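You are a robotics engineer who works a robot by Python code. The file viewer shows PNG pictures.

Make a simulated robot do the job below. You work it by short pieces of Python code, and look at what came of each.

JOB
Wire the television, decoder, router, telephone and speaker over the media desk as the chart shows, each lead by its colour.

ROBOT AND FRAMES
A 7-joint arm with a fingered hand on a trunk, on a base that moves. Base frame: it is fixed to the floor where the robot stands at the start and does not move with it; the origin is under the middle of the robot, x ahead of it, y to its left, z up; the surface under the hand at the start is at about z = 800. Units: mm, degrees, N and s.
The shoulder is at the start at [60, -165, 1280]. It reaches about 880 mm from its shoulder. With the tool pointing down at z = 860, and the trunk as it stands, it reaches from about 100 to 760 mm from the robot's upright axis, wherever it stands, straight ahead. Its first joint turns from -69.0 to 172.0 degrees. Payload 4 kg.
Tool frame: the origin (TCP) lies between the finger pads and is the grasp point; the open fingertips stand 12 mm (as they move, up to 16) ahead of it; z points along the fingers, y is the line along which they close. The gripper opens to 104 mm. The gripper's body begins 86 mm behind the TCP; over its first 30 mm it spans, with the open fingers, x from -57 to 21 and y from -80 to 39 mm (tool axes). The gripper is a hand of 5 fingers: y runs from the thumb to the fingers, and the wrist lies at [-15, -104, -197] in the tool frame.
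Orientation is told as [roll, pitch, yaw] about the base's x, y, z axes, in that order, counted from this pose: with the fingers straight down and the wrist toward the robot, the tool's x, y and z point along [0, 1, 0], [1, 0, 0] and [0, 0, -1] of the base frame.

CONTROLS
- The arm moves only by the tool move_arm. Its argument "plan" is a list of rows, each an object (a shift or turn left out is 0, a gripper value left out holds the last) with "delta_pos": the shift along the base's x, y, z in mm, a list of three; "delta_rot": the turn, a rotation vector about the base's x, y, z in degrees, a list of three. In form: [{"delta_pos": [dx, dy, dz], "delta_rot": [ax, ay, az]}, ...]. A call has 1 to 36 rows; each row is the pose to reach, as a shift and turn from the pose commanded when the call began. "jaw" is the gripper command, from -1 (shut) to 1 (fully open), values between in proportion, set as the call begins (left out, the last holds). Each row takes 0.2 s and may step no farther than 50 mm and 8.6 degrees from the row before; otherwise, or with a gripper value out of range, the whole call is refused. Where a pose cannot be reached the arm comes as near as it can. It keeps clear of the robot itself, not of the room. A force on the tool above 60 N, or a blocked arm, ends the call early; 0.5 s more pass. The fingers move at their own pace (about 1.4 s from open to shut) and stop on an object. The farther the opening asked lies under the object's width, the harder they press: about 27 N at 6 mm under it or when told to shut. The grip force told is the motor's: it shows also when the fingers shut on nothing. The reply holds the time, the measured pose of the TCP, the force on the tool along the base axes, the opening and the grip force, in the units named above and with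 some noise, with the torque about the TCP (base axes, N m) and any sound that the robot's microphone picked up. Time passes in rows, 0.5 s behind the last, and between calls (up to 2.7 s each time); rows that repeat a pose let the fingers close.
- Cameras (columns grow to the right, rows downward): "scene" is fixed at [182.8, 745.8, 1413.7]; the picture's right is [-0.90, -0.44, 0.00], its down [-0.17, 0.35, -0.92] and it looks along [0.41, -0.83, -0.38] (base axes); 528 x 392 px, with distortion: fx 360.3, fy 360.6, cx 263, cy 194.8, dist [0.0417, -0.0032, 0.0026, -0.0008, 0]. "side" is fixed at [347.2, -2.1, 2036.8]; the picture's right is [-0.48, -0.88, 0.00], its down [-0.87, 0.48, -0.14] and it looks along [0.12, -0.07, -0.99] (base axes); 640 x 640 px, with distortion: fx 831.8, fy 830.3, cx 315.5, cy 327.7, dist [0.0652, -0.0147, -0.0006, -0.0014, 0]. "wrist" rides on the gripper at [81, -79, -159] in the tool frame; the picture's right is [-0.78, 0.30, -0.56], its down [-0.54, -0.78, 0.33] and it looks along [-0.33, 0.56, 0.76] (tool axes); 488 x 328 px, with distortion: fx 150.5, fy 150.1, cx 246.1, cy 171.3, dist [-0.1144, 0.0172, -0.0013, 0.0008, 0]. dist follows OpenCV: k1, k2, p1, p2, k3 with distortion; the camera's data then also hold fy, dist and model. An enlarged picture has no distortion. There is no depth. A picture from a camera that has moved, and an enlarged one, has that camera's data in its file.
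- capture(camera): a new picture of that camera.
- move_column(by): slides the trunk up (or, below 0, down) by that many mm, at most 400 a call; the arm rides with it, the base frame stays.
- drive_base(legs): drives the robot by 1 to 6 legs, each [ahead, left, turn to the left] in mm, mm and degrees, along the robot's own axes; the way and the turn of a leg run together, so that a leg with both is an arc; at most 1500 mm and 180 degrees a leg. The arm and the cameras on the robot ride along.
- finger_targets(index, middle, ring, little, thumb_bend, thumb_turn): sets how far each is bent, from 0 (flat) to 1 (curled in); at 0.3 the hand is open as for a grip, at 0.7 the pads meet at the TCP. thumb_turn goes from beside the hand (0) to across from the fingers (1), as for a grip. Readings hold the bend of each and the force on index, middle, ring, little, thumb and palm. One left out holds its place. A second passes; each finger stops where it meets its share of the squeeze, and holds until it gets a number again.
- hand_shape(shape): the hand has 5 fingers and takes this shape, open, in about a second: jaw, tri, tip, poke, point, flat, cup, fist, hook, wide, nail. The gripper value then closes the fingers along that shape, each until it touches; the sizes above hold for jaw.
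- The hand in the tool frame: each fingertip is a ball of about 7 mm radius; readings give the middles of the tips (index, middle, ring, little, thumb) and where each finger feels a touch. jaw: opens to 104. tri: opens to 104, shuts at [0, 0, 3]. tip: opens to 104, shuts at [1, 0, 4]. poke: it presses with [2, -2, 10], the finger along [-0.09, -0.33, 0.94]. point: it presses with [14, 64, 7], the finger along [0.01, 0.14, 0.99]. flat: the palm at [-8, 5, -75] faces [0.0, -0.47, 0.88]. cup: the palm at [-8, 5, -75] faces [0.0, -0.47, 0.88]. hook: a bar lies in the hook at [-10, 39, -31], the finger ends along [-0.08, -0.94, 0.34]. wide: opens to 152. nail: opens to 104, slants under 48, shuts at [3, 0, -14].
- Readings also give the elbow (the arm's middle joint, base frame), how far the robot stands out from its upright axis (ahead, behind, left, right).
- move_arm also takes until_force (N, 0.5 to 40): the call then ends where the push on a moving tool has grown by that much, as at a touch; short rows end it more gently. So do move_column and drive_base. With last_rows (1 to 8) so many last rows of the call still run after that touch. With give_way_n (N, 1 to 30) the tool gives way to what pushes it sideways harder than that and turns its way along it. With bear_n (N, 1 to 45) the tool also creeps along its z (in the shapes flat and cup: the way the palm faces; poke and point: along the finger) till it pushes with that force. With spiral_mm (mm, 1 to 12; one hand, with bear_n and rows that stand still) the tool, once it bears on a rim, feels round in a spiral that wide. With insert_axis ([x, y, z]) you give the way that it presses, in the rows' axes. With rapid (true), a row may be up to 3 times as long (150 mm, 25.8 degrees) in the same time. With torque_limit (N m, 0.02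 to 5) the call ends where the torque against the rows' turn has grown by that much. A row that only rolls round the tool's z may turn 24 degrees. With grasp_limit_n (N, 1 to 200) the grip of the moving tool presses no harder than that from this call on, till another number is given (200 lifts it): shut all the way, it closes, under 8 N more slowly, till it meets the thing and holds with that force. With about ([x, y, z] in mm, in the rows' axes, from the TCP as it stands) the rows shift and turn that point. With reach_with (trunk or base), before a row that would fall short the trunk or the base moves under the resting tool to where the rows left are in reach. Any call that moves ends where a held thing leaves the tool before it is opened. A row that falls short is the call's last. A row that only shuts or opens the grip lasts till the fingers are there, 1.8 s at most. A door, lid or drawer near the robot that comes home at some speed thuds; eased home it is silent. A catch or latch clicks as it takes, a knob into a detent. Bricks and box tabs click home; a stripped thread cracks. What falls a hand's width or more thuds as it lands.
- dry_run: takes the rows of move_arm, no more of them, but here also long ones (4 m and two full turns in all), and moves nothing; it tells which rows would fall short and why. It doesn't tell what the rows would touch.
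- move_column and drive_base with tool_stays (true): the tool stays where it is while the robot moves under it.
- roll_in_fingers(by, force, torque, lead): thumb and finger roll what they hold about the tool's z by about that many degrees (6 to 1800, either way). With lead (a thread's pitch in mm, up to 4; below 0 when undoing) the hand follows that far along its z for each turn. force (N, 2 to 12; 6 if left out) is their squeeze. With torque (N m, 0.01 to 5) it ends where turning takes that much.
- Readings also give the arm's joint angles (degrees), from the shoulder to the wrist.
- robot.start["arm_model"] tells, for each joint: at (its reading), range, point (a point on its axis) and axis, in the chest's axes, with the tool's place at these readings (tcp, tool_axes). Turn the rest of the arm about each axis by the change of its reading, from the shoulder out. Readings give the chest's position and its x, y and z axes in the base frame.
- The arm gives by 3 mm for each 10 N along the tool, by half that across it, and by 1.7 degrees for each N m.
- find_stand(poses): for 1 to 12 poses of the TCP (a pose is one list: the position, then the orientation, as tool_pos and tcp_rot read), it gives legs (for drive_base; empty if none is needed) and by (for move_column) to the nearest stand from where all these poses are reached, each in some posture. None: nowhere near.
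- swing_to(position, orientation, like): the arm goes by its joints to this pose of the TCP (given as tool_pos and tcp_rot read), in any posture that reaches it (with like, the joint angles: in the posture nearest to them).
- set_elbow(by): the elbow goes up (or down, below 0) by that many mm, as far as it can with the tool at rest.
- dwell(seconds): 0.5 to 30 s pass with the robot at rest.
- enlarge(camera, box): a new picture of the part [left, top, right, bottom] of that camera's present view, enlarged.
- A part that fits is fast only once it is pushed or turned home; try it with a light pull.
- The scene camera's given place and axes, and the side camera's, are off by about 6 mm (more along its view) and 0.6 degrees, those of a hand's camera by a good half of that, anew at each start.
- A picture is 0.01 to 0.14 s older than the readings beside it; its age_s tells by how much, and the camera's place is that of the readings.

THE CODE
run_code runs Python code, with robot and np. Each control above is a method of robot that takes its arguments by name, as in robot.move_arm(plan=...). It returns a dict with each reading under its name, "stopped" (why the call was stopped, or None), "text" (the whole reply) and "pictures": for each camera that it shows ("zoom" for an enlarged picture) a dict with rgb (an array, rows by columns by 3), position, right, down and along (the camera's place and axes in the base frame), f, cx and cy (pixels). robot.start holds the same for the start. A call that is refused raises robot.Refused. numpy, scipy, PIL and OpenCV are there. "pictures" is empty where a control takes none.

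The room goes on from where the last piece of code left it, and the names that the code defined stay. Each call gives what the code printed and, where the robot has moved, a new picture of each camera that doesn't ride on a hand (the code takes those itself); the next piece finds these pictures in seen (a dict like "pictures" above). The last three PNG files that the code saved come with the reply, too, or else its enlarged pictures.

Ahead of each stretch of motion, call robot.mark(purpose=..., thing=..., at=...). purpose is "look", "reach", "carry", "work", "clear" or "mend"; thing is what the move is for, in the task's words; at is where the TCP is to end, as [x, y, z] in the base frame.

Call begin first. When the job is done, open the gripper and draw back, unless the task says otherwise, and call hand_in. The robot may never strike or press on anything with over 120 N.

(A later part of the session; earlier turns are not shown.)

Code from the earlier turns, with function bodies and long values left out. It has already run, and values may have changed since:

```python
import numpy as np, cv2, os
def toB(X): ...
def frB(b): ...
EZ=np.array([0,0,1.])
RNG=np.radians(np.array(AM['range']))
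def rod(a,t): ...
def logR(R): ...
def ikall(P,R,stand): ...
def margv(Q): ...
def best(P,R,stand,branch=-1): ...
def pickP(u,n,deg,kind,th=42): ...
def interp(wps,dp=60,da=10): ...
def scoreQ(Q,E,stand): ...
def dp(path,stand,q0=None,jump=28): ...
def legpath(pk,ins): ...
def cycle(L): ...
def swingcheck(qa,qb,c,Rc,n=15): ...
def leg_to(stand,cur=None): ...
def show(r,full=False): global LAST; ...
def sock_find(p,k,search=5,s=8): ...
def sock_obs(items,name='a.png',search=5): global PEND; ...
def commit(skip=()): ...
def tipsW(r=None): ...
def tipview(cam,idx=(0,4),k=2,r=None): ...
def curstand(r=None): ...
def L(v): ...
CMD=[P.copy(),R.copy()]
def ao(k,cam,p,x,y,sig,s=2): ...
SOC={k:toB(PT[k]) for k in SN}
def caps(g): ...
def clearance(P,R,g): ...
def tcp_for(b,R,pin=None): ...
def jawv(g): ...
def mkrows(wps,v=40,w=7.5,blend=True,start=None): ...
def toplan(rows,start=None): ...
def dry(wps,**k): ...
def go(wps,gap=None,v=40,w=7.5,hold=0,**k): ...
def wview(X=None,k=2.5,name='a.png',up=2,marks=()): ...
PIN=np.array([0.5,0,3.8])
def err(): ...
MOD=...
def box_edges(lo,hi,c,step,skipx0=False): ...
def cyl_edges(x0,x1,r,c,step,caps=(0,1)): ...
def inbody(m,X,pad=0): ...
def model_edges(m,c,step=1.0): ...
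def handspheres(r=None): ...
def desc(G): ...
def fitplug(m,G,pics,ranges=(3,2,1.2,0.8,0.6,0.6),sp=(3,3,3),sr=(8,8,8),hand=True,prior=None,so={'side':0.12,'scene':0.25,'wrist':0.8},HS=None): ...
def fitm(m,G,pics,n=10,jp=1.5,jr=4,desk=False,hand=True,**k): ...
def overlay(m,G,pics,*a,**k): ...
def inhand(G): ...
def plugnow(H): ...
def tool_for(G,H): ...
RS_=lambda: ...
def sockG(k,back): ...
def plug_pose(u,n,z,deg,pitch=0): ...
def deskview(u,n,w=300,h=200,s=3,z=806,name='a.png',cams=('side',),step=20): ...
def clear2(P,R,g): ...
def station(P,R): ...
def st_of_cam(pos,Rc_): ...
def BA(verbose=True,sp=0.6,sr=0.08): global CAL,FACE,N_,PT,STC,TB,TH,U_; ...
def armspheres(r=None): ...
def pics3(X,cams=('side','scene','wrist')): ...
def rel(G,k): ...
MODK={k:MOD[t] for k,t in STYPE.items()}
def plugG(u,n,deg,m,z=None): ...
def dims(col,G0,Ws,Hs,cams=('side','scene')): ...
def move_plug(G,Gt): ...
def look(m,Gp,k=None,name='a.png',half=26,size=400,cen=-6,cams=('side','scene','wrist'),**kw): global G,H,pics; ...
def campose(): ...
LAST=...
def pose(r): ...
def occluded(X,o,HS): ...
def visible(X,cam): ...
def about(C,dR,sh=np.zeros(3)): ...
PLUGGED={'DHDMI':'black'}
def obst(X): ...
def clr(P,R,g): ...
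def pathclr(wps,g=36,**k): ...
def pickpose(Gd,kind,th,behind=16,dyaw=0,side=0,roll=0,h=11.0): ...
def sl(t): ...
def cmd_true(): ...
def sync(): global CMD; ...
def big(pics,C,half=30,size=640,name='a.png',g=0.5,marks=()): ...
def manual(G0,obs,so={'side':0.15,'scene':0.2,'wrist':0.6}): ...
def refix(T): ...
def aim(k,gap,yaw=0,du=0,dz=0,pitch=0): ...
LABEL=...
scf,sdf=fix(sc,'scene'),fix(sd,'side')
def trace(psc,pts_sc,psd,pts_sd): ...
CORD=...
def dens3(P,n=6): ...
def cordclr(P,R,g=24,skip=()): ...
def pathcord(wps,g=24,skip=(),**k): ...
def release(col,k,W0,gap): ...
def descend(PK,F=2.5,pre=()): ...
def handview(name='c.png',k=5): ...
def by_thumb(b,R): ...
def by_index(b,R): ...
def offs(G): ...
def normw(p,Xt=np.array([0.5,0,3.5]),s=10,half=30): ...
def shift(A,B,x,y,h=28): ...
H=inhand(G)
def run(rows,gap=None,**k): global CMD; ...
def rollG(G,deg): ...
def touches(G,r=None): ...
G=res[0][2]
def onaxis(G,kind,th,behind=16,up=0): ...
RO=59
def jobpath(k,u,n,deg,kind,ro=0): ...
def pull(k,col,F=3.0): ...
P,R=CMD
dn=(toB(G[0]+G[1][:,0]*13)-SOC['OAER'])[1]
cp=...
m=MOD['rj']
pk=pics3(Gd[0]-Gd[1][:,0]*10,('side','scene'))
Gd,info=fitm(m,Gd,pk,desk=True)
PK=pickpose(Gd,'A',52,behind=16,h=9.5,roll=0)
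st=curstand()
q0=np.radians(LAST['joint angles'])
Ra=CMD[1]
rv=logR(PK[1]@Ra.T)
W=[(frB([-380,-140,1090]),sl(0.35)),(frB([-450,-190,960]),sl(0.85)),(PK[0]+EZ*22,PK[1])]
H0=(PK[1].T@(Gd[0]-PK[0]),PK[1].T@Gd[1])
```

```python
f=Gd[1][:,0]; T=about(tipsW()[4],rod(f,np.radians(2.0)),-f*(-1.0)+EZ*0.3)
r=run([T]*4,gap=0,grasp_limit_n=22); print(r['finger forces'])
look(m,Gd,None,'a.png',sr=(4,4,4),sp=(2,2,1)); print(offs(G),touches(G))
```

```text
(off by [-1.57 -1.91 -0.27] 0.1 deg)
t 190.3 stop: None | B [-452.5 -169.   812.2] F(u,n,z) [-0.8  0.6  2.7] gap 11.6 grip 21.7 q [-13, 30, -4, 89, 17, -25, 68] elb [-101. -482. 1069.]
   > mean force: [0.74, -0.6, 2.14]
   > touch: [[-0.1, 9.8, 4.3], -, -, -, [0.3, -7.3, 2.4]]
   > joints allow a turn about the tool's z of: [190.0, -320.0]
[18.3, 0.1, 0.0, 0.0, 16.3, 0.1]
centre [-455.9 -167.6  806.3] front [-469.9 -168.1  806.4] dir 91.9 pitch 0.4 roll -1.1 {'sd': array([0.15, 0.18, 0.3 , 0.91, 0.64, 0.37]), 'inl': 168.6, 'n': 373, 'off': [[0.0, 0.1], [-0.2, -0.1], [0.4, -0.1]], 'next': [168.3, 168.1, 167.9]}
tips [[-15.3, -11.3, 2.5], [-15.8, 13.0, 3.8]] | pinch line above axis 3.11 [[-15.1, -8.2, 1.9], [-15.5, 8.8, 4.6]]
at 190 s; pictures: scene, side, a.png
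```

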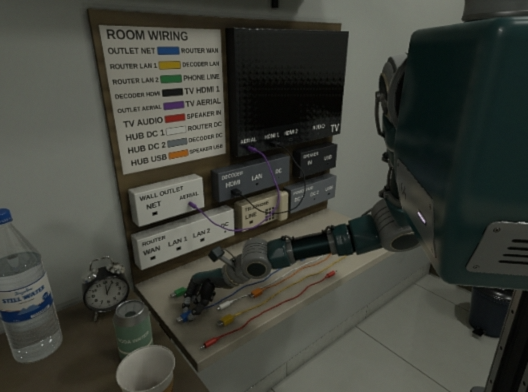

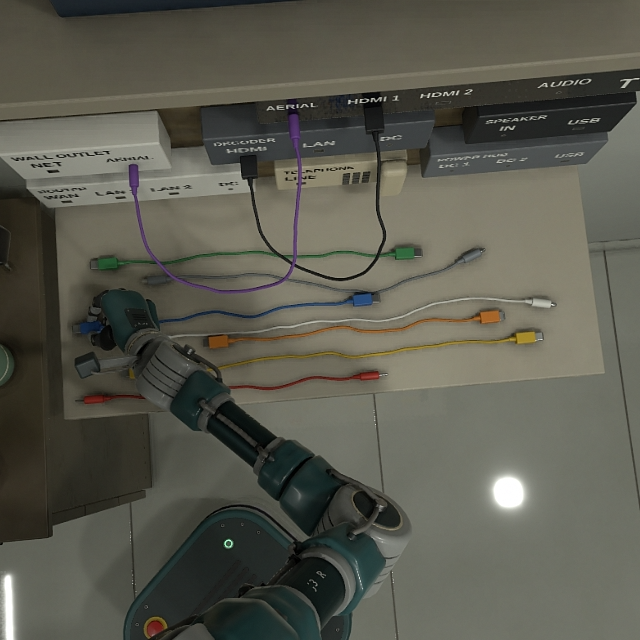

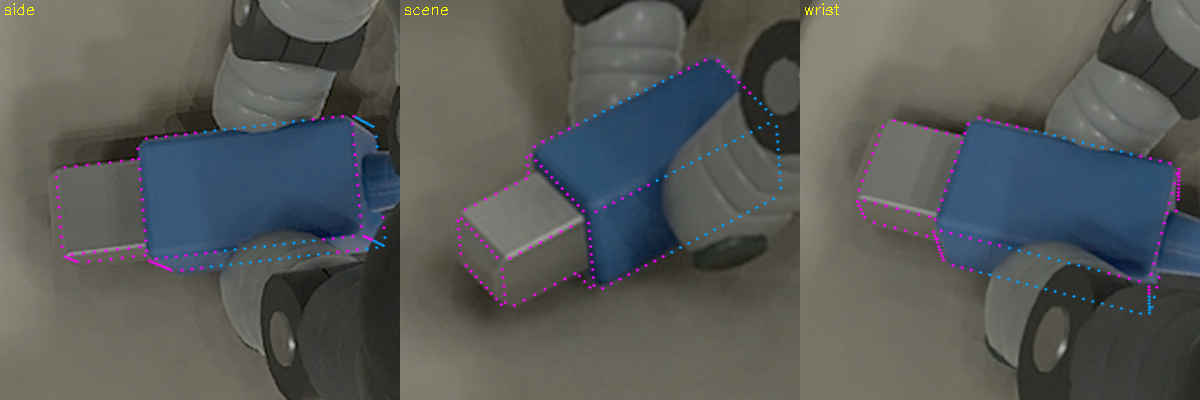

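```python
def carry(k,col,mids,gap=10,ro=0,yaw=0,g=12,lift=30,pre=(45,0,-8),sr=(6,6,6),do=True,skip=None,v=40,**kw):
    global Ra,rv,W
    T2=tool_for(rollG(aim(k,gap,yaw=yaw),ro),H); T1=tool_for(rollG(aim(k,pre[0],du=pre[1],dz=pre[2],yaw=yaw),ro),H)
    Ra=CMD[1]; rv=logR(T2[1]@Ra.T)
    W=[(CMD[0]+EZ*lift,Ra)]+[(frB(b),sl(t)) for b,t in mids]+[(T1[0],sl(0.96)),T2]
    print('turn',round(np.degrees(np.linalg.norm(rv))),pathclr(W,g=g,v=v)); print(pathcord(W,g=g,skip=skip or (col,),v=v))
    val,Q=dp(interp([tuple(CMD)]+W,80,12),curstand(),np.radians(LAST['joint angles'])); print('margin',round(val,1),None if Q is None else Q[-1].round())
    ok=dry(W,v=v)
    if ok and do:
        robot.mark(purpose='carry',thing='%s plug to %s'%(col,LABEL[k]),at=L(T2[0]))
        r=go(W,v=v,**kw); print(r['finger forces'])
        look(MODK[k],plugnow(H),k,'a.png',sr=sr,sp=(2,2,2),size=520); print(offs(G),touches(G))
carry('NET','blue',[((-445,-160,950),0.4)],yaw=-2)
```

```text
turn 94 [99.8, 99.8, 99.8, 100.0, 99.6, 99.0, 101.4, 96.9, 89.3, 82.7, 77.1, 72.1, 68.1, 57.1, 37.6, 26.9]
{'black': [165, 175, 177, 179, 180, 184, 189, 194, 199, 204, 205, 206, 208, 210, 209, 209], 'purple': [59, 57, 53, 51, 48, 51, 58, 59, 57, 57, 57, 59, 62, 65, 64, 63]}
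margin 10.8 [  30.    5.    6.   81.  -49. -103.  128.]
16 rows: every row is in reach
   (off by [ 0.88 -2.36  0.62] 0.4 deg)
t 194.0 stop: None | B [-440.3  -41.4 1021.3] F(u,n,z) [ 0.6 -0.3 -0.1] gap 12.0 grip 9.7 q [29, 8, 2, 83, -44, -107, 131] elb [-344. -400. 1076.]
   > touch: [[0.5, 7.9, 4.0], -, -, -, [-0.1, -7.6, 3.3]]
   > joints allow a turn about the tool's z of: [190.0, -180.0]
[9.4, 0.1, 0.0, 0.1, 9.4, 0.0]
tip du -0.58 dn -9.00 dz 1.04 | yaw -1.5 pitch 2.1 roll 1.7 {'sd': array([0.2 , 0.16, 0.39, 0.95, 0.81, 0.39]), 'inl': 131.5, 'n': 313, 'off': [[0.0, -0.0], [0.0, -0.1], [-0.2, 0.5]], 'next': [130.4, 120.0, 100.5]}
tips [[-17.5, -12.4, 4.0], [-18.8, 13.7, 4.5]] | pinch line above axis 4.23 [[-18.0, -7.6, 3.5], [-18.4, 7.9, 4.1]]
at 194 s; pictures: scene, side, a.png
```

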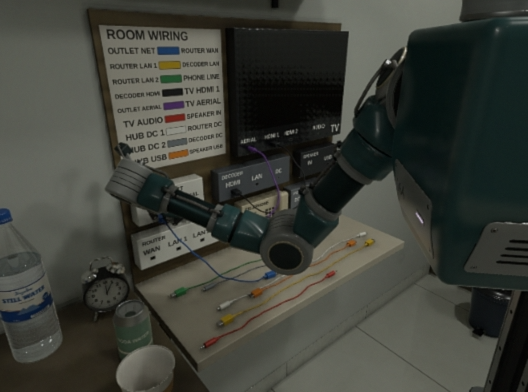

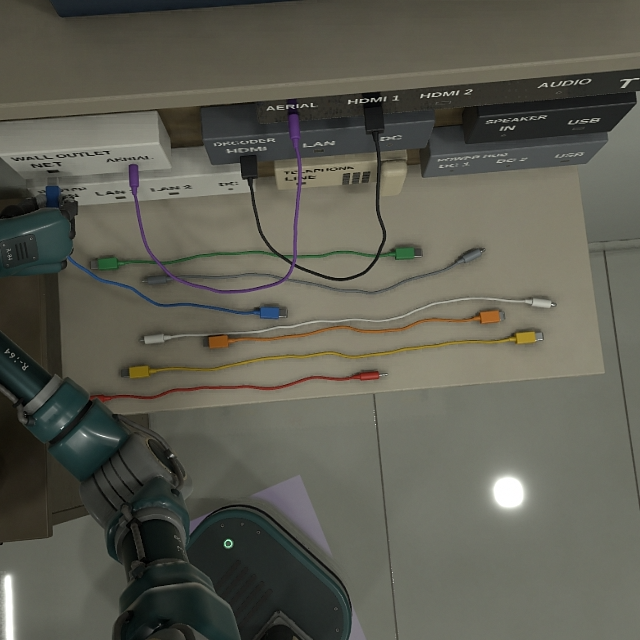

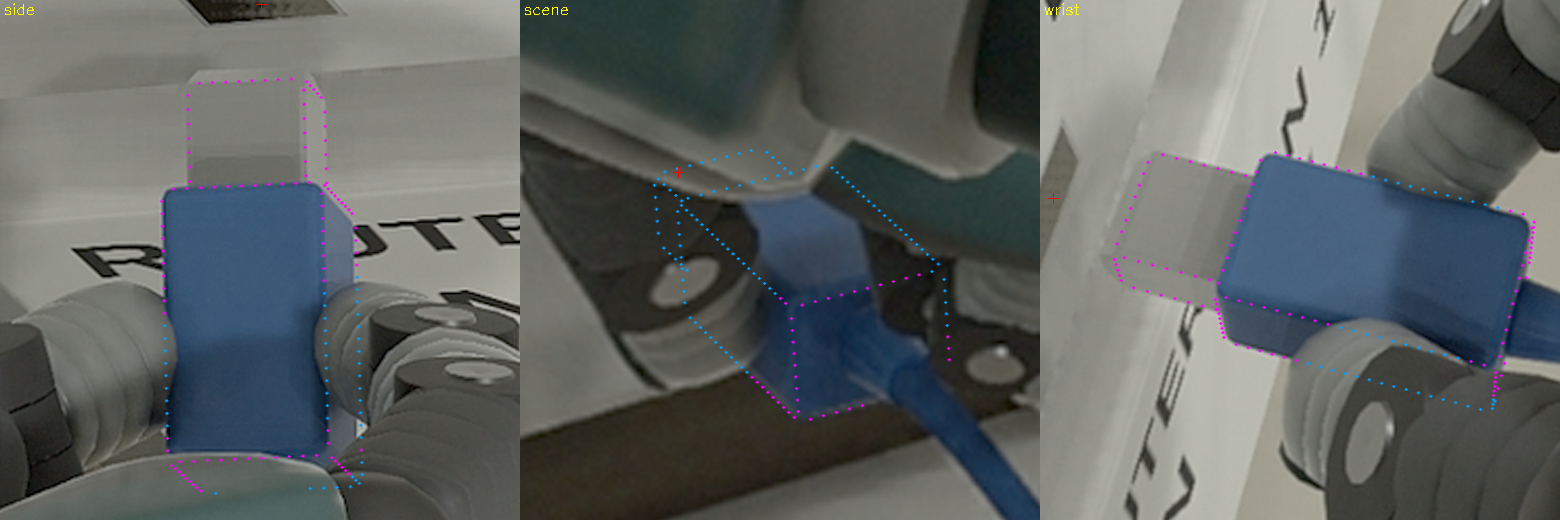

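```python
def isround(k): return MODK[k]['k']=='cyl'
def align(k,col,gap=3,yaw=0,ro=0,pitch=0,dz=0,du=0,size=520):
    T=move_plug(G,rollG(aim(k,gap,yaw=yaw,pitch=pitch,dz=dz,du=du),ro))
    robot.mark(purpose='work',thing='%s plug into %s'%(col,LABEL[k]),at=L(T[0]+N_*(gap+MODK[k]['l'])))
    r=run(mkrows([T],v=6,w=4)); look(MODK[k],plugnow(H),k,'a.png',sr=(0.1 if isround(k) else 3,3,3),sp=(1.5,1.5,1.5),size=size); print(offs(G),touches(G))
def tipd(k): return toB(G[0]+G[1][:,0]*MODK[k]['l'])-SOC[k]
def ease(k,F=4.5,depth=8,gain=0.8,step=1.5,drift=np.zeros(3),ro=0,size=520,**kw):
    d=tipd(k); P,R=CMD; sh=-gain*(U_*d[0]+EZ*d[2]); n=int(np.ceil((depth-d[1])/step))
    rows=[(P+sh+N_*step*i+drift*max(0,min(1,(d[1]+step*i-1)/(depth-1))),R) for i in range(1,n+1)]; rows[0]=(P+sh+N_*min(step,max(-d[1]-1.5,0.3)),R)
    r=run(rows,until_force=F,**kw); print(r['finger forces'])
    look(MODK[k],plugnow(H),k,'a.png',sr=(0.1 if isround(k) else 4,5,5),sp=(2.5,1.5,1.5),size=size); print(offs(G),touches(G))
def push(k,F=16,n=12,step=1.4,sh=np.zeros(3),ro=0,size=400,**kw):
    P,R=CMD; r=run([(P+sh*min(1,i/2)+N_*step*i,R) for i in range(1,n+1)],until_force=F,**kw); print(r['finger forces'])
    look(MODK[k],rollG(aim(k,-MODK[k]['l']+0.5),ro) if 'snap' in r['text'] else plugnow(H),k,'a.png',sr=(0.1 if isround(k) else 3,3,3),sp=(2.5,0.8,0.8),size=size); print(offs(G),touches(G)); return 'snap' in r['text']
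align('NET','blue',3.2,yaw=-1.5)
```

```text
(off by [-0.6  -2.74  0.22] 0.4 deg)
t 195.1 stop: None | B [-441.4  -35.7 1021. ] F(u,n,z) [-0.6  0.2  0.4] gap 12.0 grip 10.2 q [31, 8, 2, 80, -44, -108, 129] elb [-349. -392. 1082.]
   > touch: [[0.9, 8.3, 4.0], -, -, -, [0.5, -8.0, 3.4]]
   > joints allow a turn about the tool's z of: [190.0, -360.0]
tip du -1.75 dn -3.91 dz 0.75 | yaw -1.7 pitch 0.8 roll 0.5 {'sd': array([0.21, 0.15, 0.27, 0.93, 0.52, 0.38]), 'inl': 141.4, 'n': 317, 'off': [[-0.0, -0.0], [0.0, -0.1], [0.0, 0.4]], 'next': [140.4, 139.5, 139.4]}
tips [[-17.1, -12.7, 3.4], [-18.5, 13.4, 3.7]] | pinch line above axis 3.50 [[-17.3, -8.3, 3.0], [-17.5, 8.0, 3.6]]
at 195 s; pictures: scene, side, a.png
```

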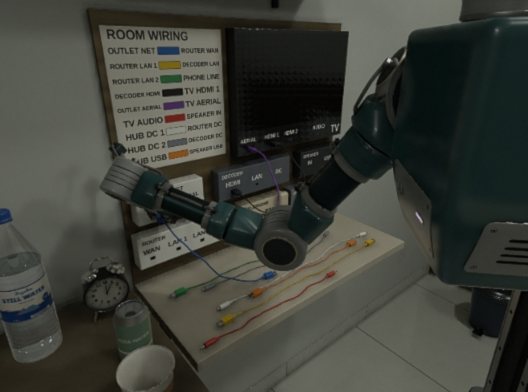

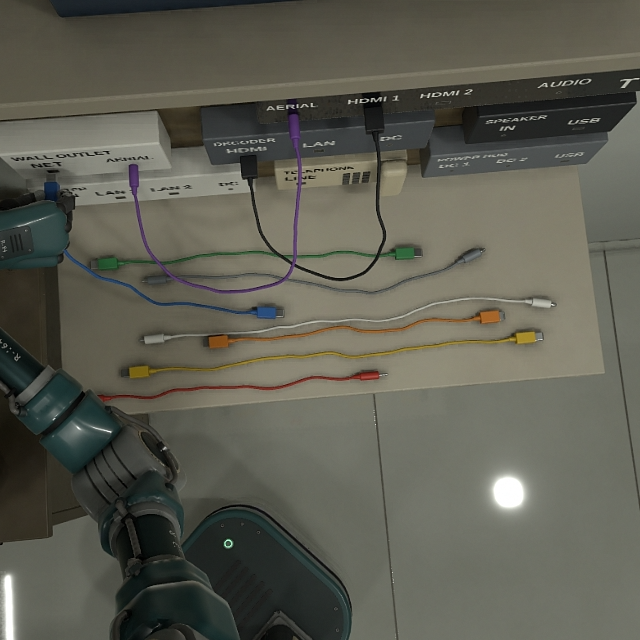

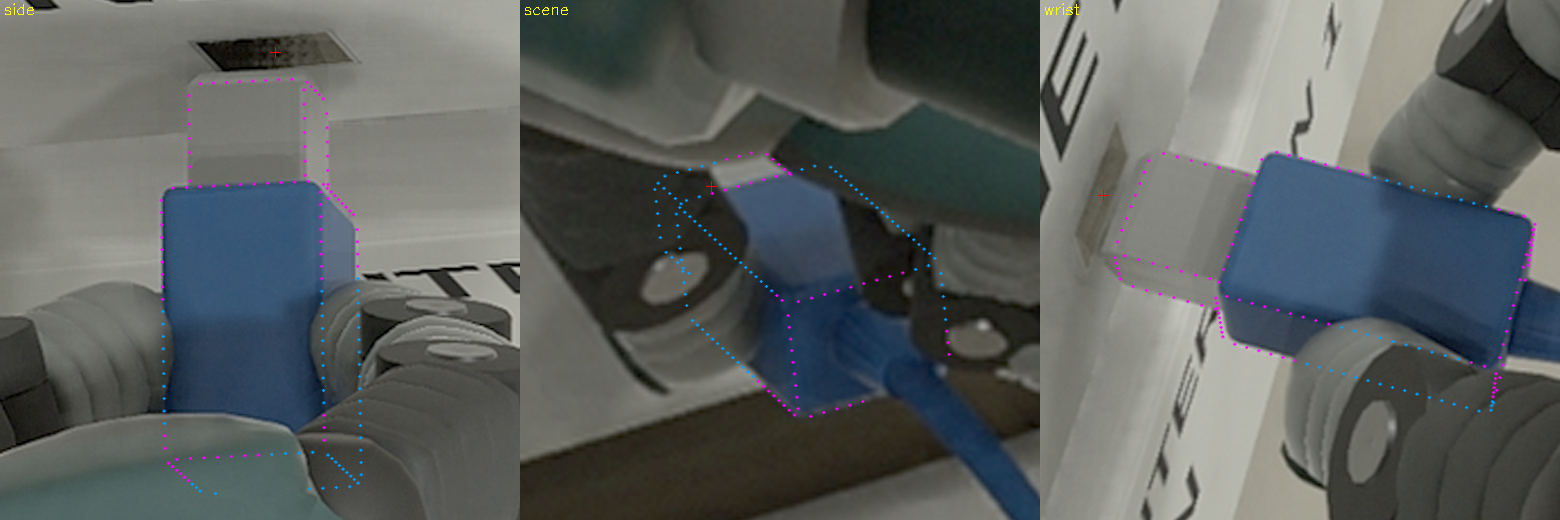

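```python
ease('NET',F=4.5,depth=9,gain=1.0)
```

```text
(resynced, off by 5.5 mm 0.3 deg)
t 197.6 stop: stopped in row 9: the force on the tool changed by as much as was asked; the commanded pose now lies on the row's line, as far along as the tool got | B [-440.2  -24.8 1020. ] F(u,n,z) [ 0.3 -0.1 -0.9] gap 10.5 grip 22.2 q [32, 9, 2, 78, -44, -106, 129] elb [-351. -387. 1087.]
   > touch: [[0.6, 9.1, 3.9], -, -, -, [-0.8, -6.7, 2.3]]
   > joints allow a turn about the tool's z of: [110.0, -180.0]
   > stopped in row 9: the force on the tool changed by as much as was asked; the commanded pose now lies on the row's line, as far along as the tool got
[20.8, 0.0, 0.0, 0.0, 20.9, 0.0]
tip du -0.21 dn 5.47 dz 0.39 | yaw 2.0 pitch 1.8 roll 1.3 {'sd': array([0.22, 0.18, 0.32, 1.11, 0.63, 0.54]), 'inl': 105.4, 'n': 223, 'off': [[-0.0, -0.0], [0.0, -0.0], [0.5, 0.4]], 'next': [105.2, 103.9, 103.1]}
tips [[-16.3, -10.5, 3.4], [-16.8, 13.4, 3.7]] | pinch line above axis 3.49 [[-16.5, -6.9, 2.8], [-17.1, 9.0, 3.4]]
at 198 s; pictures: scene, side, a.png
```

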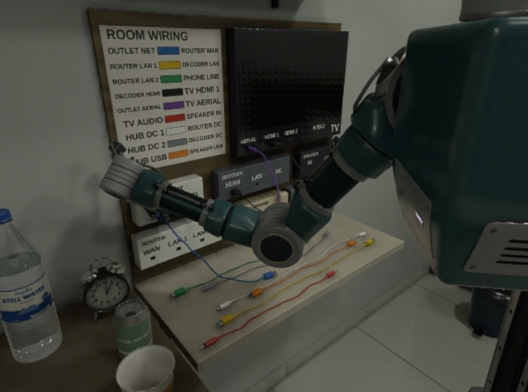

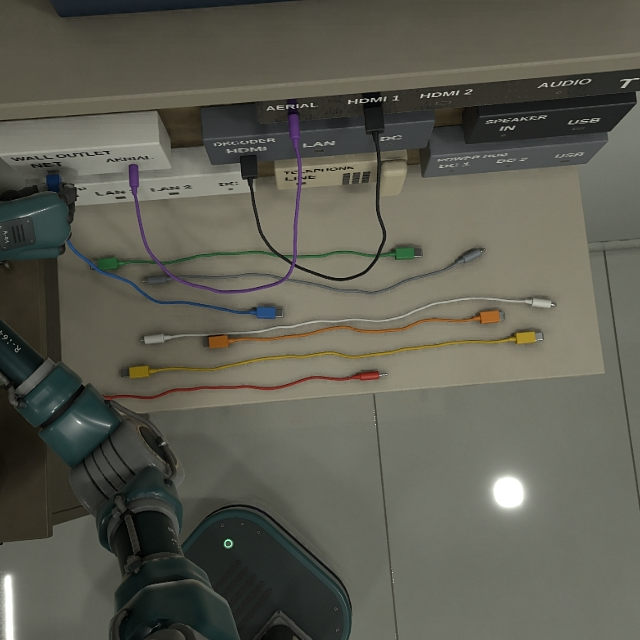

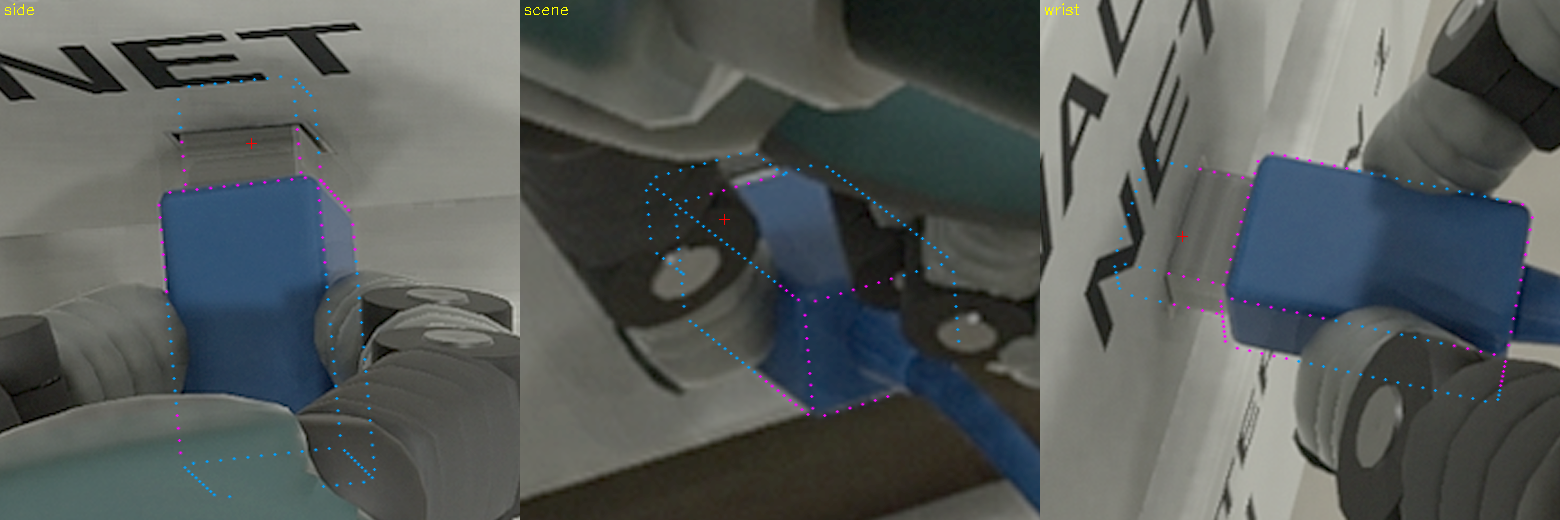

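```python
ok=push('NET',F=17,n=12,step=1.4,sh=-U_*1.0,grasp_limit_n=26); print(ok)
```

```text
(resynced, off by 8.4 mm 0.9 deg)
t 200.7 stop: stopped in row 12: the force on the tool changed by as much as was asked; the commanded pose now lies on the row's line, as far along as the tool got | B [-441.3  -16.4 1020.4] F(u,n,z) [ 1.7 -7.6  1.5] gap 10.6 grip 26.2 q [34, 9, 3, 74, -44, -106, 130] elb [-360. -378. 1094.]
   > touch: [[0.1, 10.1, 4.3], -, -, -, [-1.5, -5.4, 1.8]]
   > joints allow a turn about the tool's z of: [100.0, -170.0]
   > heard: snap
   > stopped in row 12: the force on the tool changed by as much as was asked; the commanded pose now lies on the row's line, as far along as the tool got
[25.6, 0.0, 0.1, 0.1, 24.6, 0.0]
tip du -0.42 dn 11.57 dz 0.26 | yaw 0.8 pitch 0.2 roll 2.2 {'sd': array([0.39, 0.21, 0.39, 1.34, 0.88, 0.71]), 'inl': 65.2, 'n': 147, 'off': [[-0.0, -0.0], [-0.0, -0.0], [0.1, 0.1]], 'next': [63.8, 63.8, 63.8]}
tips [[-13.9, -10.3, 3.2], [-15.4, 14.0, 2.6]] | pinch line above axis 2.95 [[-14.5, -7.6, 2.0], [-15.9, 8.1, 3.0]]
True
at 201 s; pictures: scene, side, a.png
```

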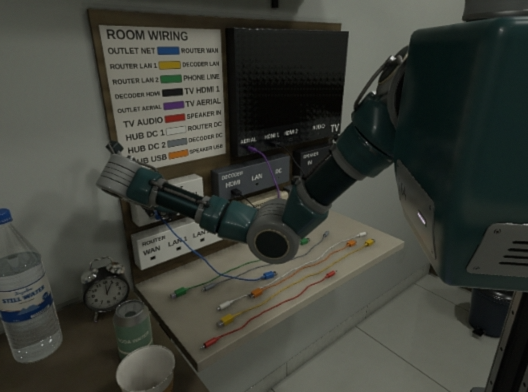

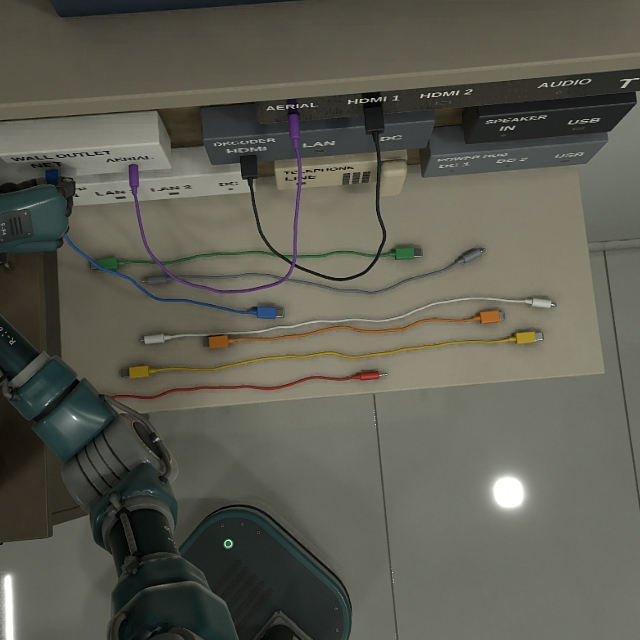

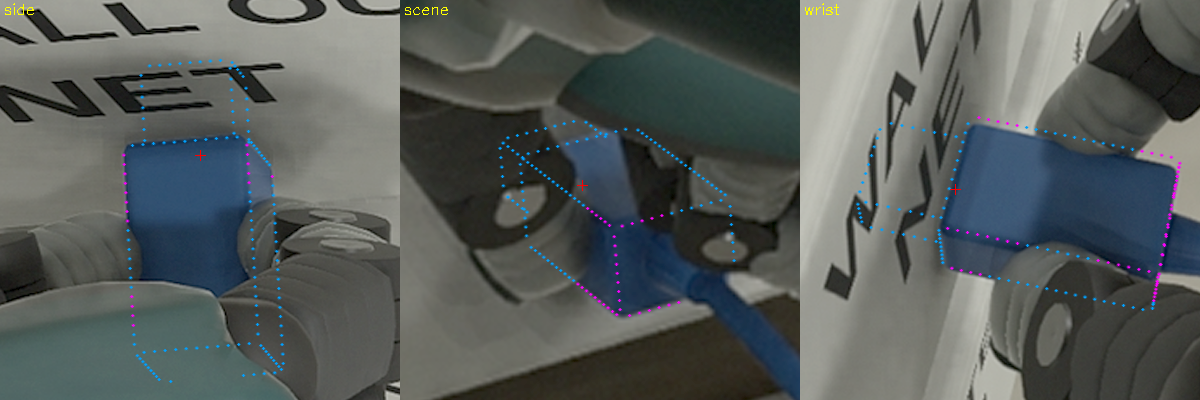

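```python
r=pull('NET','blue'); PLUGGED['NET']='blue'
look(m,aim('NET',-11.7),'NET','a.png',sr=(2,2,2),sp=(2,0.6,0.6),size=300)
deskview(-240,-170,240,140,s=5,name='b.png',step=10)
Gd=plugG(-195,-167,-90,m); pk=pics3(Gd[0]-Gd[1][:,0]*10,('side','scene')); Gd,info=fitm(m,Gd,pk,desk=True,jp=4,n=20); print(desc(Gd),info); overlay(m,Gd,pk,'c.png',half=30,size=300,cen=-10)
```

```text
(off by [-1.8   5.23 -0.43] 0.3 deg)
t 202.2 stop: None | B [-441.9  -18.1 1019.6] F(u,n,z) [2.2 5.4 0.2] gap 10.1 grip 25.9 q [33, 9, 2, 76, -44, -106, 130] elb [-354. -385. 1087.]
   > touch: [[1.1, 10.6, 4.5], -, -, -, [0.3, -6.0, 2.8]]
   > joints allow a turn about the tool's z of: [100.0, -180.0]
tip du -0.16 dn 11.91 dz 0.09 | yaw 0.2 pitch 1.4 roll -0.0 {'sd': array([0.49, 0.23, 0.48, 1.19, 1.05, 0.75]), 'inl': 50.3, 'n': 96, 'off': [[0.0, -0.0], [-0.1, 0.2]], 'next': [49.6, 49.5, 49.4]}
centre [-196.1 -167.6  807.1] front [-182.3 -169.6  806.7] dir -98.4 pitch -1.7 roll 0.0 {'sd': array([0.13, 0.16, 0.23, 0.45, 0.42, 0.36]), 'inl': 196.9, 'n': 378, 'off': [[0.0, 0.1], [-0.3, -0.3]], 'next': [193.8, 178.2, 169.1]}
at 202 s; pictures: scene, side, a.png, b.png, c.png
```

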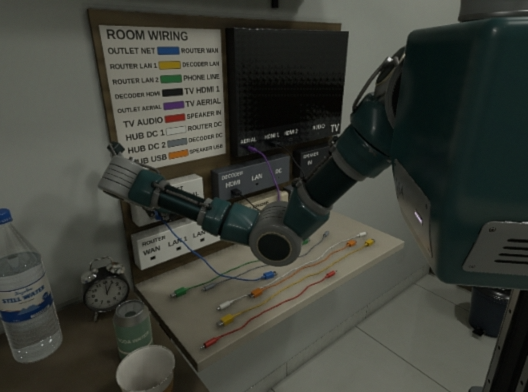

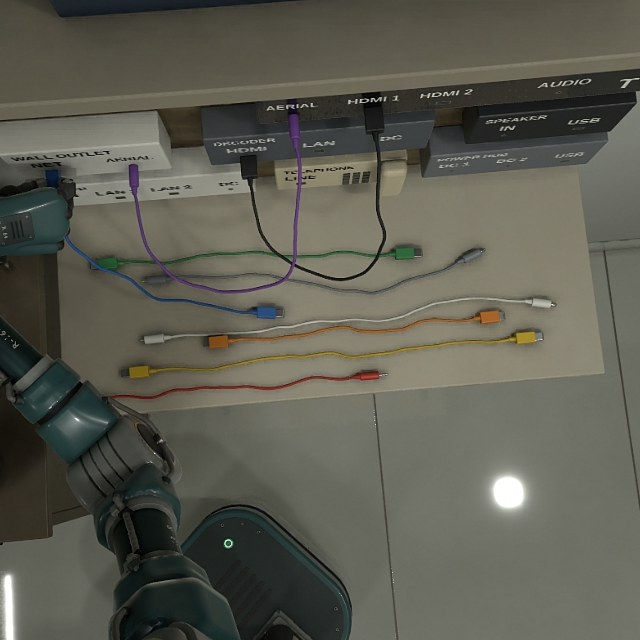

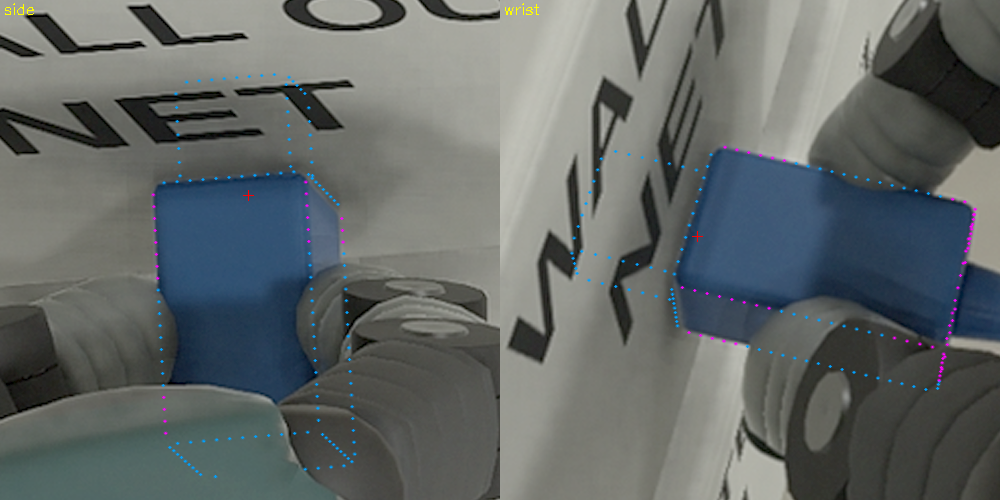

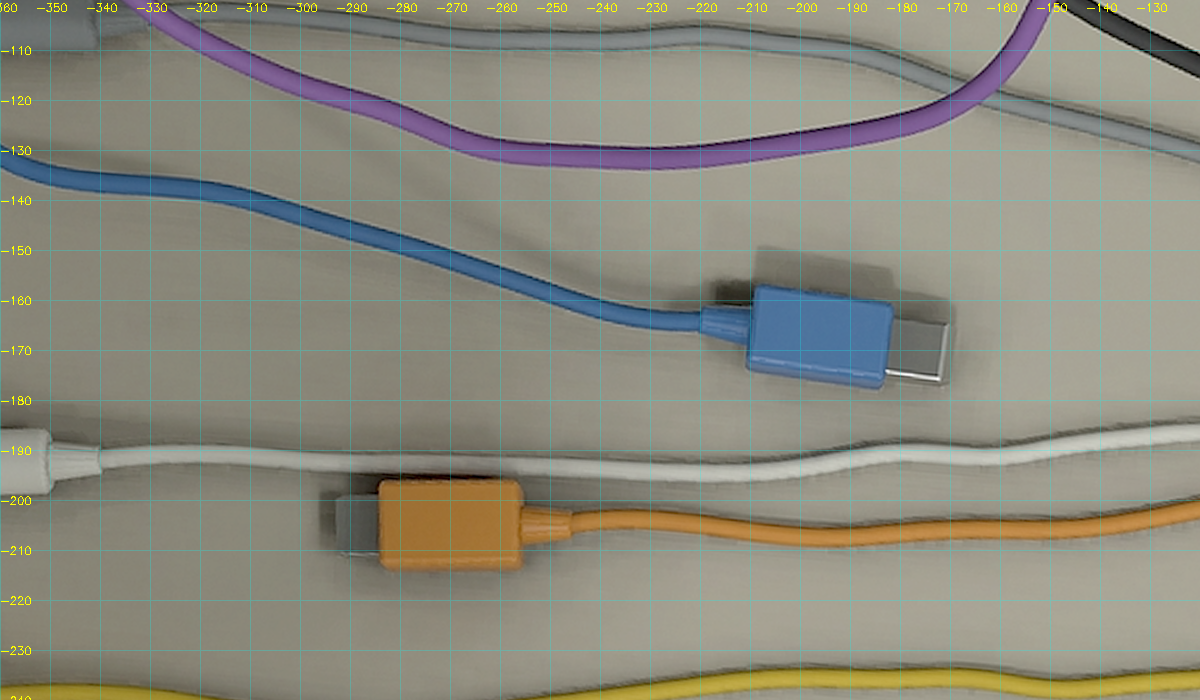

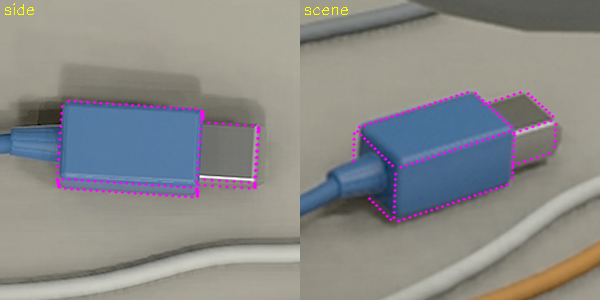

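```python
cb=trace(scf,[(165,217),(178,236),(192,253),(208,268),(228,277),(245,279),(262,277)],sdf,[(54,205),(70,240),(95,265),(125,283),(160,299),(200,306),(250,311)]); print(cb.round()); CORD['blue']=cb
PK=pickpose(Gd,'B',39,behind=17,h=8.0,roll=-1.0,side=5.5); PKa=pickpose(Gd,'B',39,behind=17,h=8.0,roll=-1.0,side=2.0)
print(clr(*PK,26),cordclr(*PK),toB(PK[0]+PK[1]@np.array([81,-79,-159.])).round())
st=curstand(); q0=np.radians(LAST['joint angles']); Pn=pose(LAST)[0]
Ra=CMD[1]; rv=logR(PK[1]@Ra.T); print(np.degrees(np.linalg.norm(rv)))
W0=[(Pn-CMD[1][:,2]*35,CMD[1])]
W=[(frB([-400,-150,1075]),sl(0.15)),(frB([-270,-235,990]),sl(0.6)),(frB([-205,-205,880]),sl(0.95)),(PKa[0]+EZ*20,PK[1])]
print(pathclr(W0+W,g=26)); print(pathcord(W0+W,g=26))
H0=(PK[1].T@(Gd[0]+PK[1][:,1]*5.5-PK[0]),PK[1].T@Gd[1])
T1=tool_for(aim('WAN',60),H0); T2=tool_for(aim('WAN',-11.7),H0)
v,Q=dp(interp([tuple(CMD)]+W0+W+[PK,(PK[0]+EZ*60,PK[1]),T1,T2],80,12),st,q0); print(v,Q[-1].round(),clr(*T2,12),cordclr(*T2)); dry(W0+W)
```

```text
[[-435.  -53. 1023.]
 [-424.  -90.  982.]
 [-401. -114.  936.]
 [-369. -131.  888.]
 [-321. -148.  848.]
 [-271. -156.  823.]
 [-219. -164.  810.]]
(113.2, 9, 6.0) {'black': (93, 9), 'purple': (48, 13), 'blue': (11, 10)} [-385. -215.  847.]
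115.33409919842204
[3.3, 22.4, 51.6, 85.1, 103.5, 109.6, 117.3, 126.8, 136.2, 146.9, 156.1, 158.5, 143.8, 131.5, 126.0, 128.4, 132.0, 123.1, 119.3, 116.6]
{'black': [212, 209, 206, 204, 196, 182, 169, 156, 143, 134, 126, 116, 104, 95, 86, 80, 76, 75, 76, 79], 'purple': [64, 69, 74, 80, 79, 71, 61, 52, 48, 44, 45, 39, 28, 14, 9, 5, 5, 9, 20, 29], 'blue': [19, 22, 43, 74, 92, 99, 108, 119, 130, 142, 153, 147, 133, 121, 106, 87, 66, 41, 27, 22]}
-19.010768642731996 [ 11.  50. -32.  80.   1. -14.  -8.] (6.2, 2, 88.6) {'black': (144, 13), 'purple': (10, 13), 'blue': (-17, 13)}
20 rows: every row is in reach
at 202 s; pictures: scene, side
```

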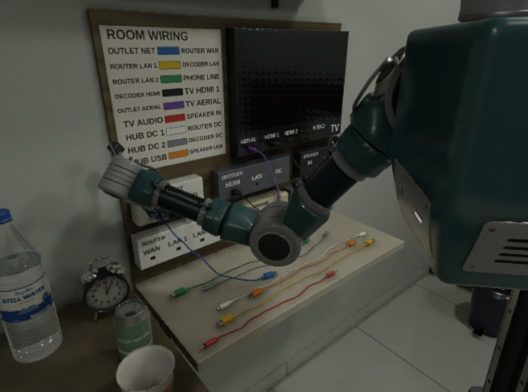

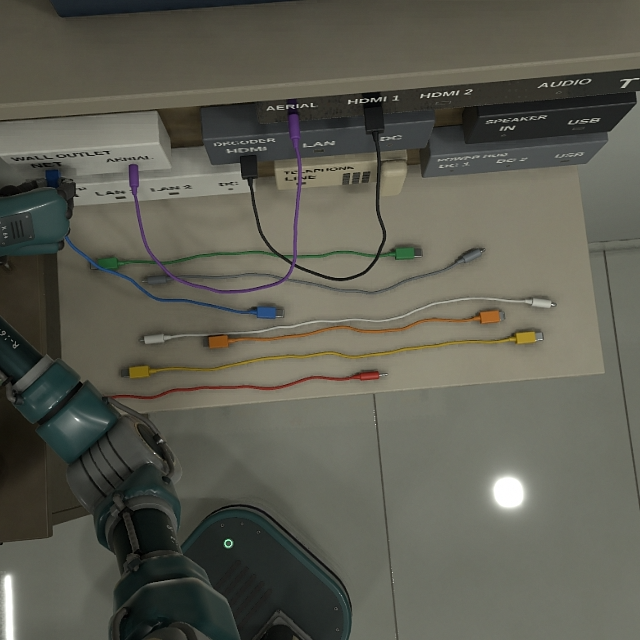

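```python
def dpshow(wps,st=None,q0=None,step=2):
    st=st or curstand(); q0=np.radians(LAST['joint angles']) if q0 is None else q0
    p=interp(wps,80,12); v,Q=dp(p,st,q0); print('margin',round(v,1))
    if Q is None: return
    for i in list(range(0,len(p),step))+[len(p)-1]:
        b=best(*p[i],st); print(toB(p[i][0]).round(),Q[i].round(),round(float(margv(np.radians(Q[i])))),'best',round(float(b[0])))
dpshow([tuple(CMD)]+W0+W+[PK,(PK[0]+EZ*60,PK[1]),T1,T2]); print(np.degrees(RNG).round())
print(robot.dry_run(plan=toplan(mkrows(W0+W)))['text'])
```

```text
margin -19.0
[-440.  -23. 1020.] [ 35.  -3.  19.  75. -62. -95. 122.] 20 best 20
[-421.  -94. 1062.] [  28.   -9.   17.   96.  -68. -102.  102.] 13 best 13
[-374. -167. 1058.] [ 21. -21.  24. 112. -78. -94.  75.] 2 best 2
[-322. -201. 1024.] [   5.    1.    8.  118.  -59. -112.   65.] 3 best 4
[-270. -235.  990.] [  -7.    8.    6.  121.  -52. -112.   54.] 3 best 7
[-238. -220.  935.] [ -10.   13.    6.  112.  -46. -105.   46.] 10 best 12
[-205. -205.  880.] [-12.  15.   7. 100. -44. -94.  35.] 21 best 21
[-201. -161.  811.] [ -1.   5.  19.  79. -57. -74.  30.] 28 best 29
[-230. -154.  873.] [ -5.   2.  20.  94. -55. -71.  15.] 25 best 30
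[-287. -138.  878.] [-10.   8.  10.  99. -47. -61.   9.] 31 best 41
[-344. -123.  883.] [-13.  20.   0. 101. -36. -52.   5.] 43 best 43
[-401. -107.  888.] [-11.  33.  -9. 100. -23. -39.   0.] 44 best 44
[-459.  -91.  893.] [ -3.  46. -22.  94.  -8. -22.  -7.] 50 best 50
[-459.  -20.  893.] [ 11.  50. -32.  80.   1. -14.  -8.] 64 best 64
[[ -66.  170.]
 [ -23.  147.]
 [-147.  147.]
 [   2.  144.]
 [-164.  164.]
 [-115.  115.]
 [-172.  172.]]
every row is in reach
fingertips at the last pose, as now bent (base frame): [[572.0, -36.0, 827.0], [581.0, 9.0, 873.0], [577.0, 5.0, 891.0], [574.0, 3.0, 903.0], [552.0, -23.0, 829.0]]
at 202 s; pictures: scene, side
```

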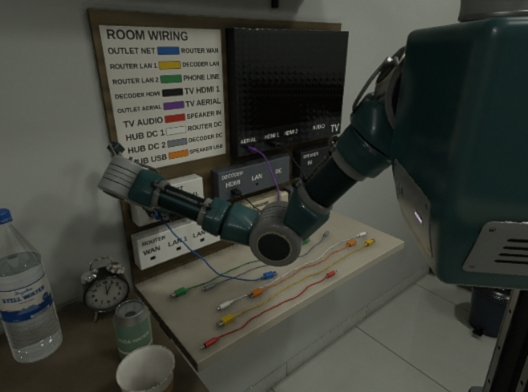

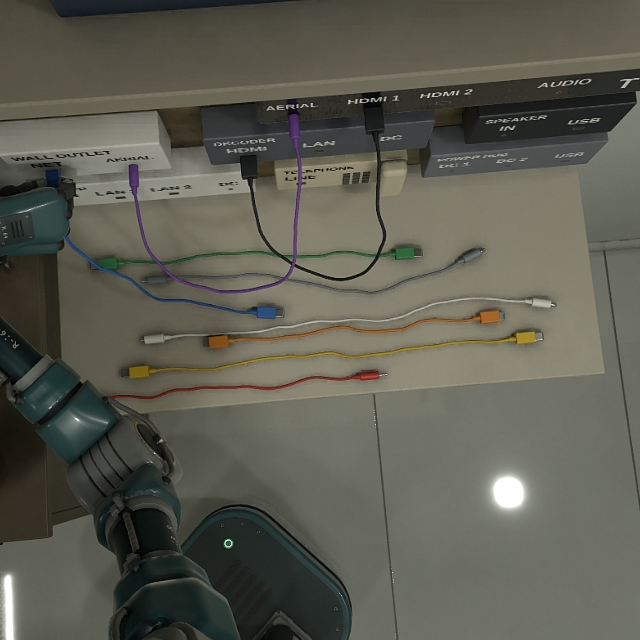

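```python
def tl(R,deg): # flatten the hand: turn about the level axis across the wrist's direction
    w=R@np.array([-15,-104,-197.]); a=np.cross(EZ,w); a/=np.linalg.norm(a); return rod(a,np.radians(deg))@R
W0=[(Pn-CMD[1][:,2]*30,CMD[1])]
W=[(frB([-415,-150,1045]),tl(sl(0.1),12)),(frB([-300,-245,945]),tl(sl(0.55),12)),(frB([-208,-205,865]),sl(0.95)),(PKa[0]+EZ*20,PK[1])]
print(pathclr(W0+W,g=26)); print(pathcord(W0+W,g=26)); dpshow([tuple(CMD)]+W0+W+[PK]); dry(W0+W)
```

```text
[3.7, 17.2, 50.4, 84.5, 105.0, 113.0, 123.9, 136.3, 132.4, 112.9, 97.3, 89.7, 88.4, 92.4, 101.4, 114.4, 129.1, 129.6, 121.5, 116.6]
{'black': [212, 210, 209, 208, 200, 189, 178, 168, 160, 155, 151, 143, 132, 120, 109, 99, 89, 81, 78, 79], 'purple': [64, 68, 71, 72, 66, 57, 48, 44, 48, 52, 55, 52, 40, 33, 28, 19, 16, 16, 21, 29], 'blue': [19, 17, 38, 61, 71, 78, 86, 95, 105, 115, 121, 118, 108, 97, 83, 69, 55, 36, 25, 22]}
margin -17.9
[-440.  -23. 1020.] [ 35.  -3.  19.  75. -62. -95. 122.] 20 best 20
[-429.  -93. 1044.] [  25.   -8.   13.   92.  -70. -100.  113.] 15 best 15
[-392. -169. 1025.] [  11.    2.   -3.  104.  -66. -113.  104.] 2 best 7
[-346. -207.  985.] [   2.    6.   -5.  107.  -63. -115.   88.] 0 best 1
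[-300. -245.  945.] [  -7.   10.   -7.  108.  -61. -114.   75.] 1 best 2
[-254. -225.  905.] [ -10.   20.   -6.  104.  -45. -109.   62.] 6 best 10
[-208. -205.  865.] [ -11.   29.   -8.   97.  -30. -102.   49.] 13 best 20
[-201. -161.  811.] [ -0.  36. -23.  79. -19. -95.  57.] 20 best 29
[-201. -161.  811.] [ -0.  36. -23.  79. -19. -95.  57.] 20 best 29
20 rows: every row is in reach
at 202 s; pictures: scene, side
```

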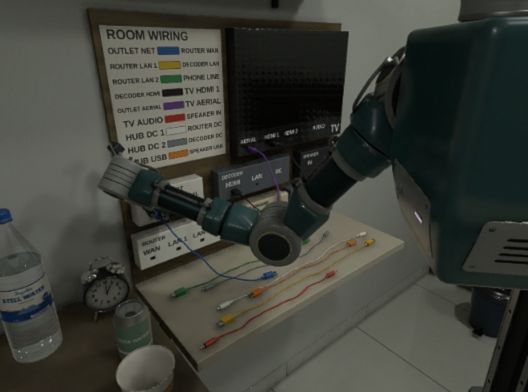

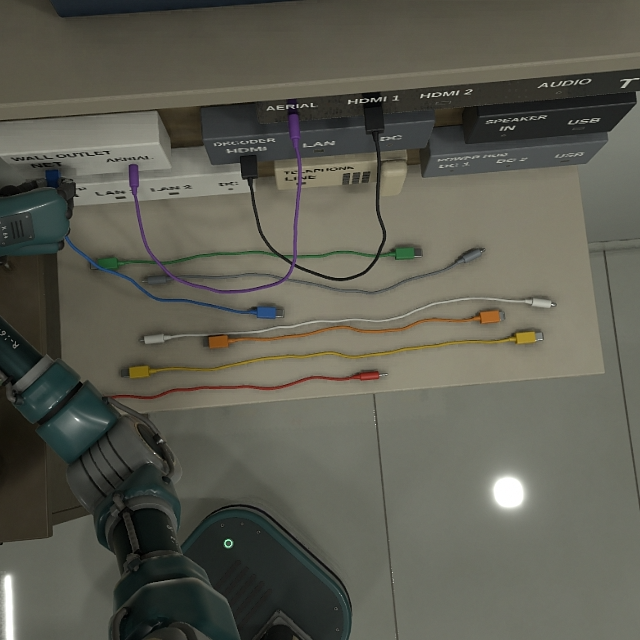

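```python
def yw(R,deg): return rod(EZ,np.radians(deg))@R
def jm(wps):
    p=interp(wps,80,12); return min(float(best(*x,curstand())[0]) for x in p)
for a,b,c in [(0,0,0),(15,20,5),(20,30,10),(25,40,15)]:
    W=[(frB([-410,-150,1055]),yw(sl(0.15),a)),(frB([-280,-240,950]),yw(sl(0.6),b)),(frB([-205,-205,865]),yw(sl(0.95),c)),(PKa[0]+EZ*20,PK[1])]
    pc=pathcord(W0+W,g=26); print(a,b,c,round(jm([tuple(CMD)]+W0+W)),len(mkrows(W0+W)),{k:min(v) for k,v in pc.items()})
```

```text
0 0 0 -17 19 {'black': 77, 'purple': 13, 'blue': 18}
15 20 5 3 20 {'black': 78, 'purple': 16, 'blue': 15}
20 30 10 4 21 {'black': 79, 'purple': 19, 'blue': 15}
25 40 15 6 22 {'black': 79, 'purple': 19, 'blue': 14}
at 202 s; pictures: none, as the robot has not moved
```

```python
W=[(frB([-405,-145,1055]),yw(sl(0.15),15)),(frB([-275,-238,950]),yw(sl(0.6),22)),(frB([-205,-205,865]),yw(sl(0.95),6)),(PKa[0]+EZ*20,PK[1])]
r=release('blue','NET',W0,26)
robot.mark(purpose='reach',thing='blue plug, right end',at=L(PK[0]))
if dry(W):
    r=go(W,gap=26)
    Gd,info=fitm(m,Gd,pics3(Gd[0]-Gd[1][:,0]*10),desk=True); print(desc(Gd),info['inl'],offs(Gd))
    wview(Gd[0]-Gd[1][:,0]*14,k=3,name='a.png')
```

```text
(off by [-0.89  1.67  0.11] 0.4 deg)
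t 205.6 stop: None | B [-443.2  -33.9 1044.1] F(u,n,z) [-0.4 -0.8 -0.7] gap 27.9 grip 0.1 q [32, 8, 2, 82, -45, -110, 126] elb [-356. -389. 1088.]
   > joints allow a turn about the tool's z of: [110.0, -360.0]
19 rows: every row is in reach
t 209.8 stop: None | B [-201.  -164.7  830.4] F(u,n,z) [-0.2  0.5  0.7] gap 27.9 grip 0.1 q [-6, 24, -3, 85, -35, -91, 42] elb [-146. -477. 1053.]
   > joints allow a turn about the tool's z of: [90.0, -160.0]
centre [-196.  -167.8  807.6] front [-182.1 -169.8  806.9] dir -98.2 pitch -2.6 roll 0.3 259.1 tips [[-17.2, 24.1, 21.0], [-18.7, -18.8, 21.0]] | pinch line above axis 20.98
at 210 s; pictures: scene, side, a.png
```

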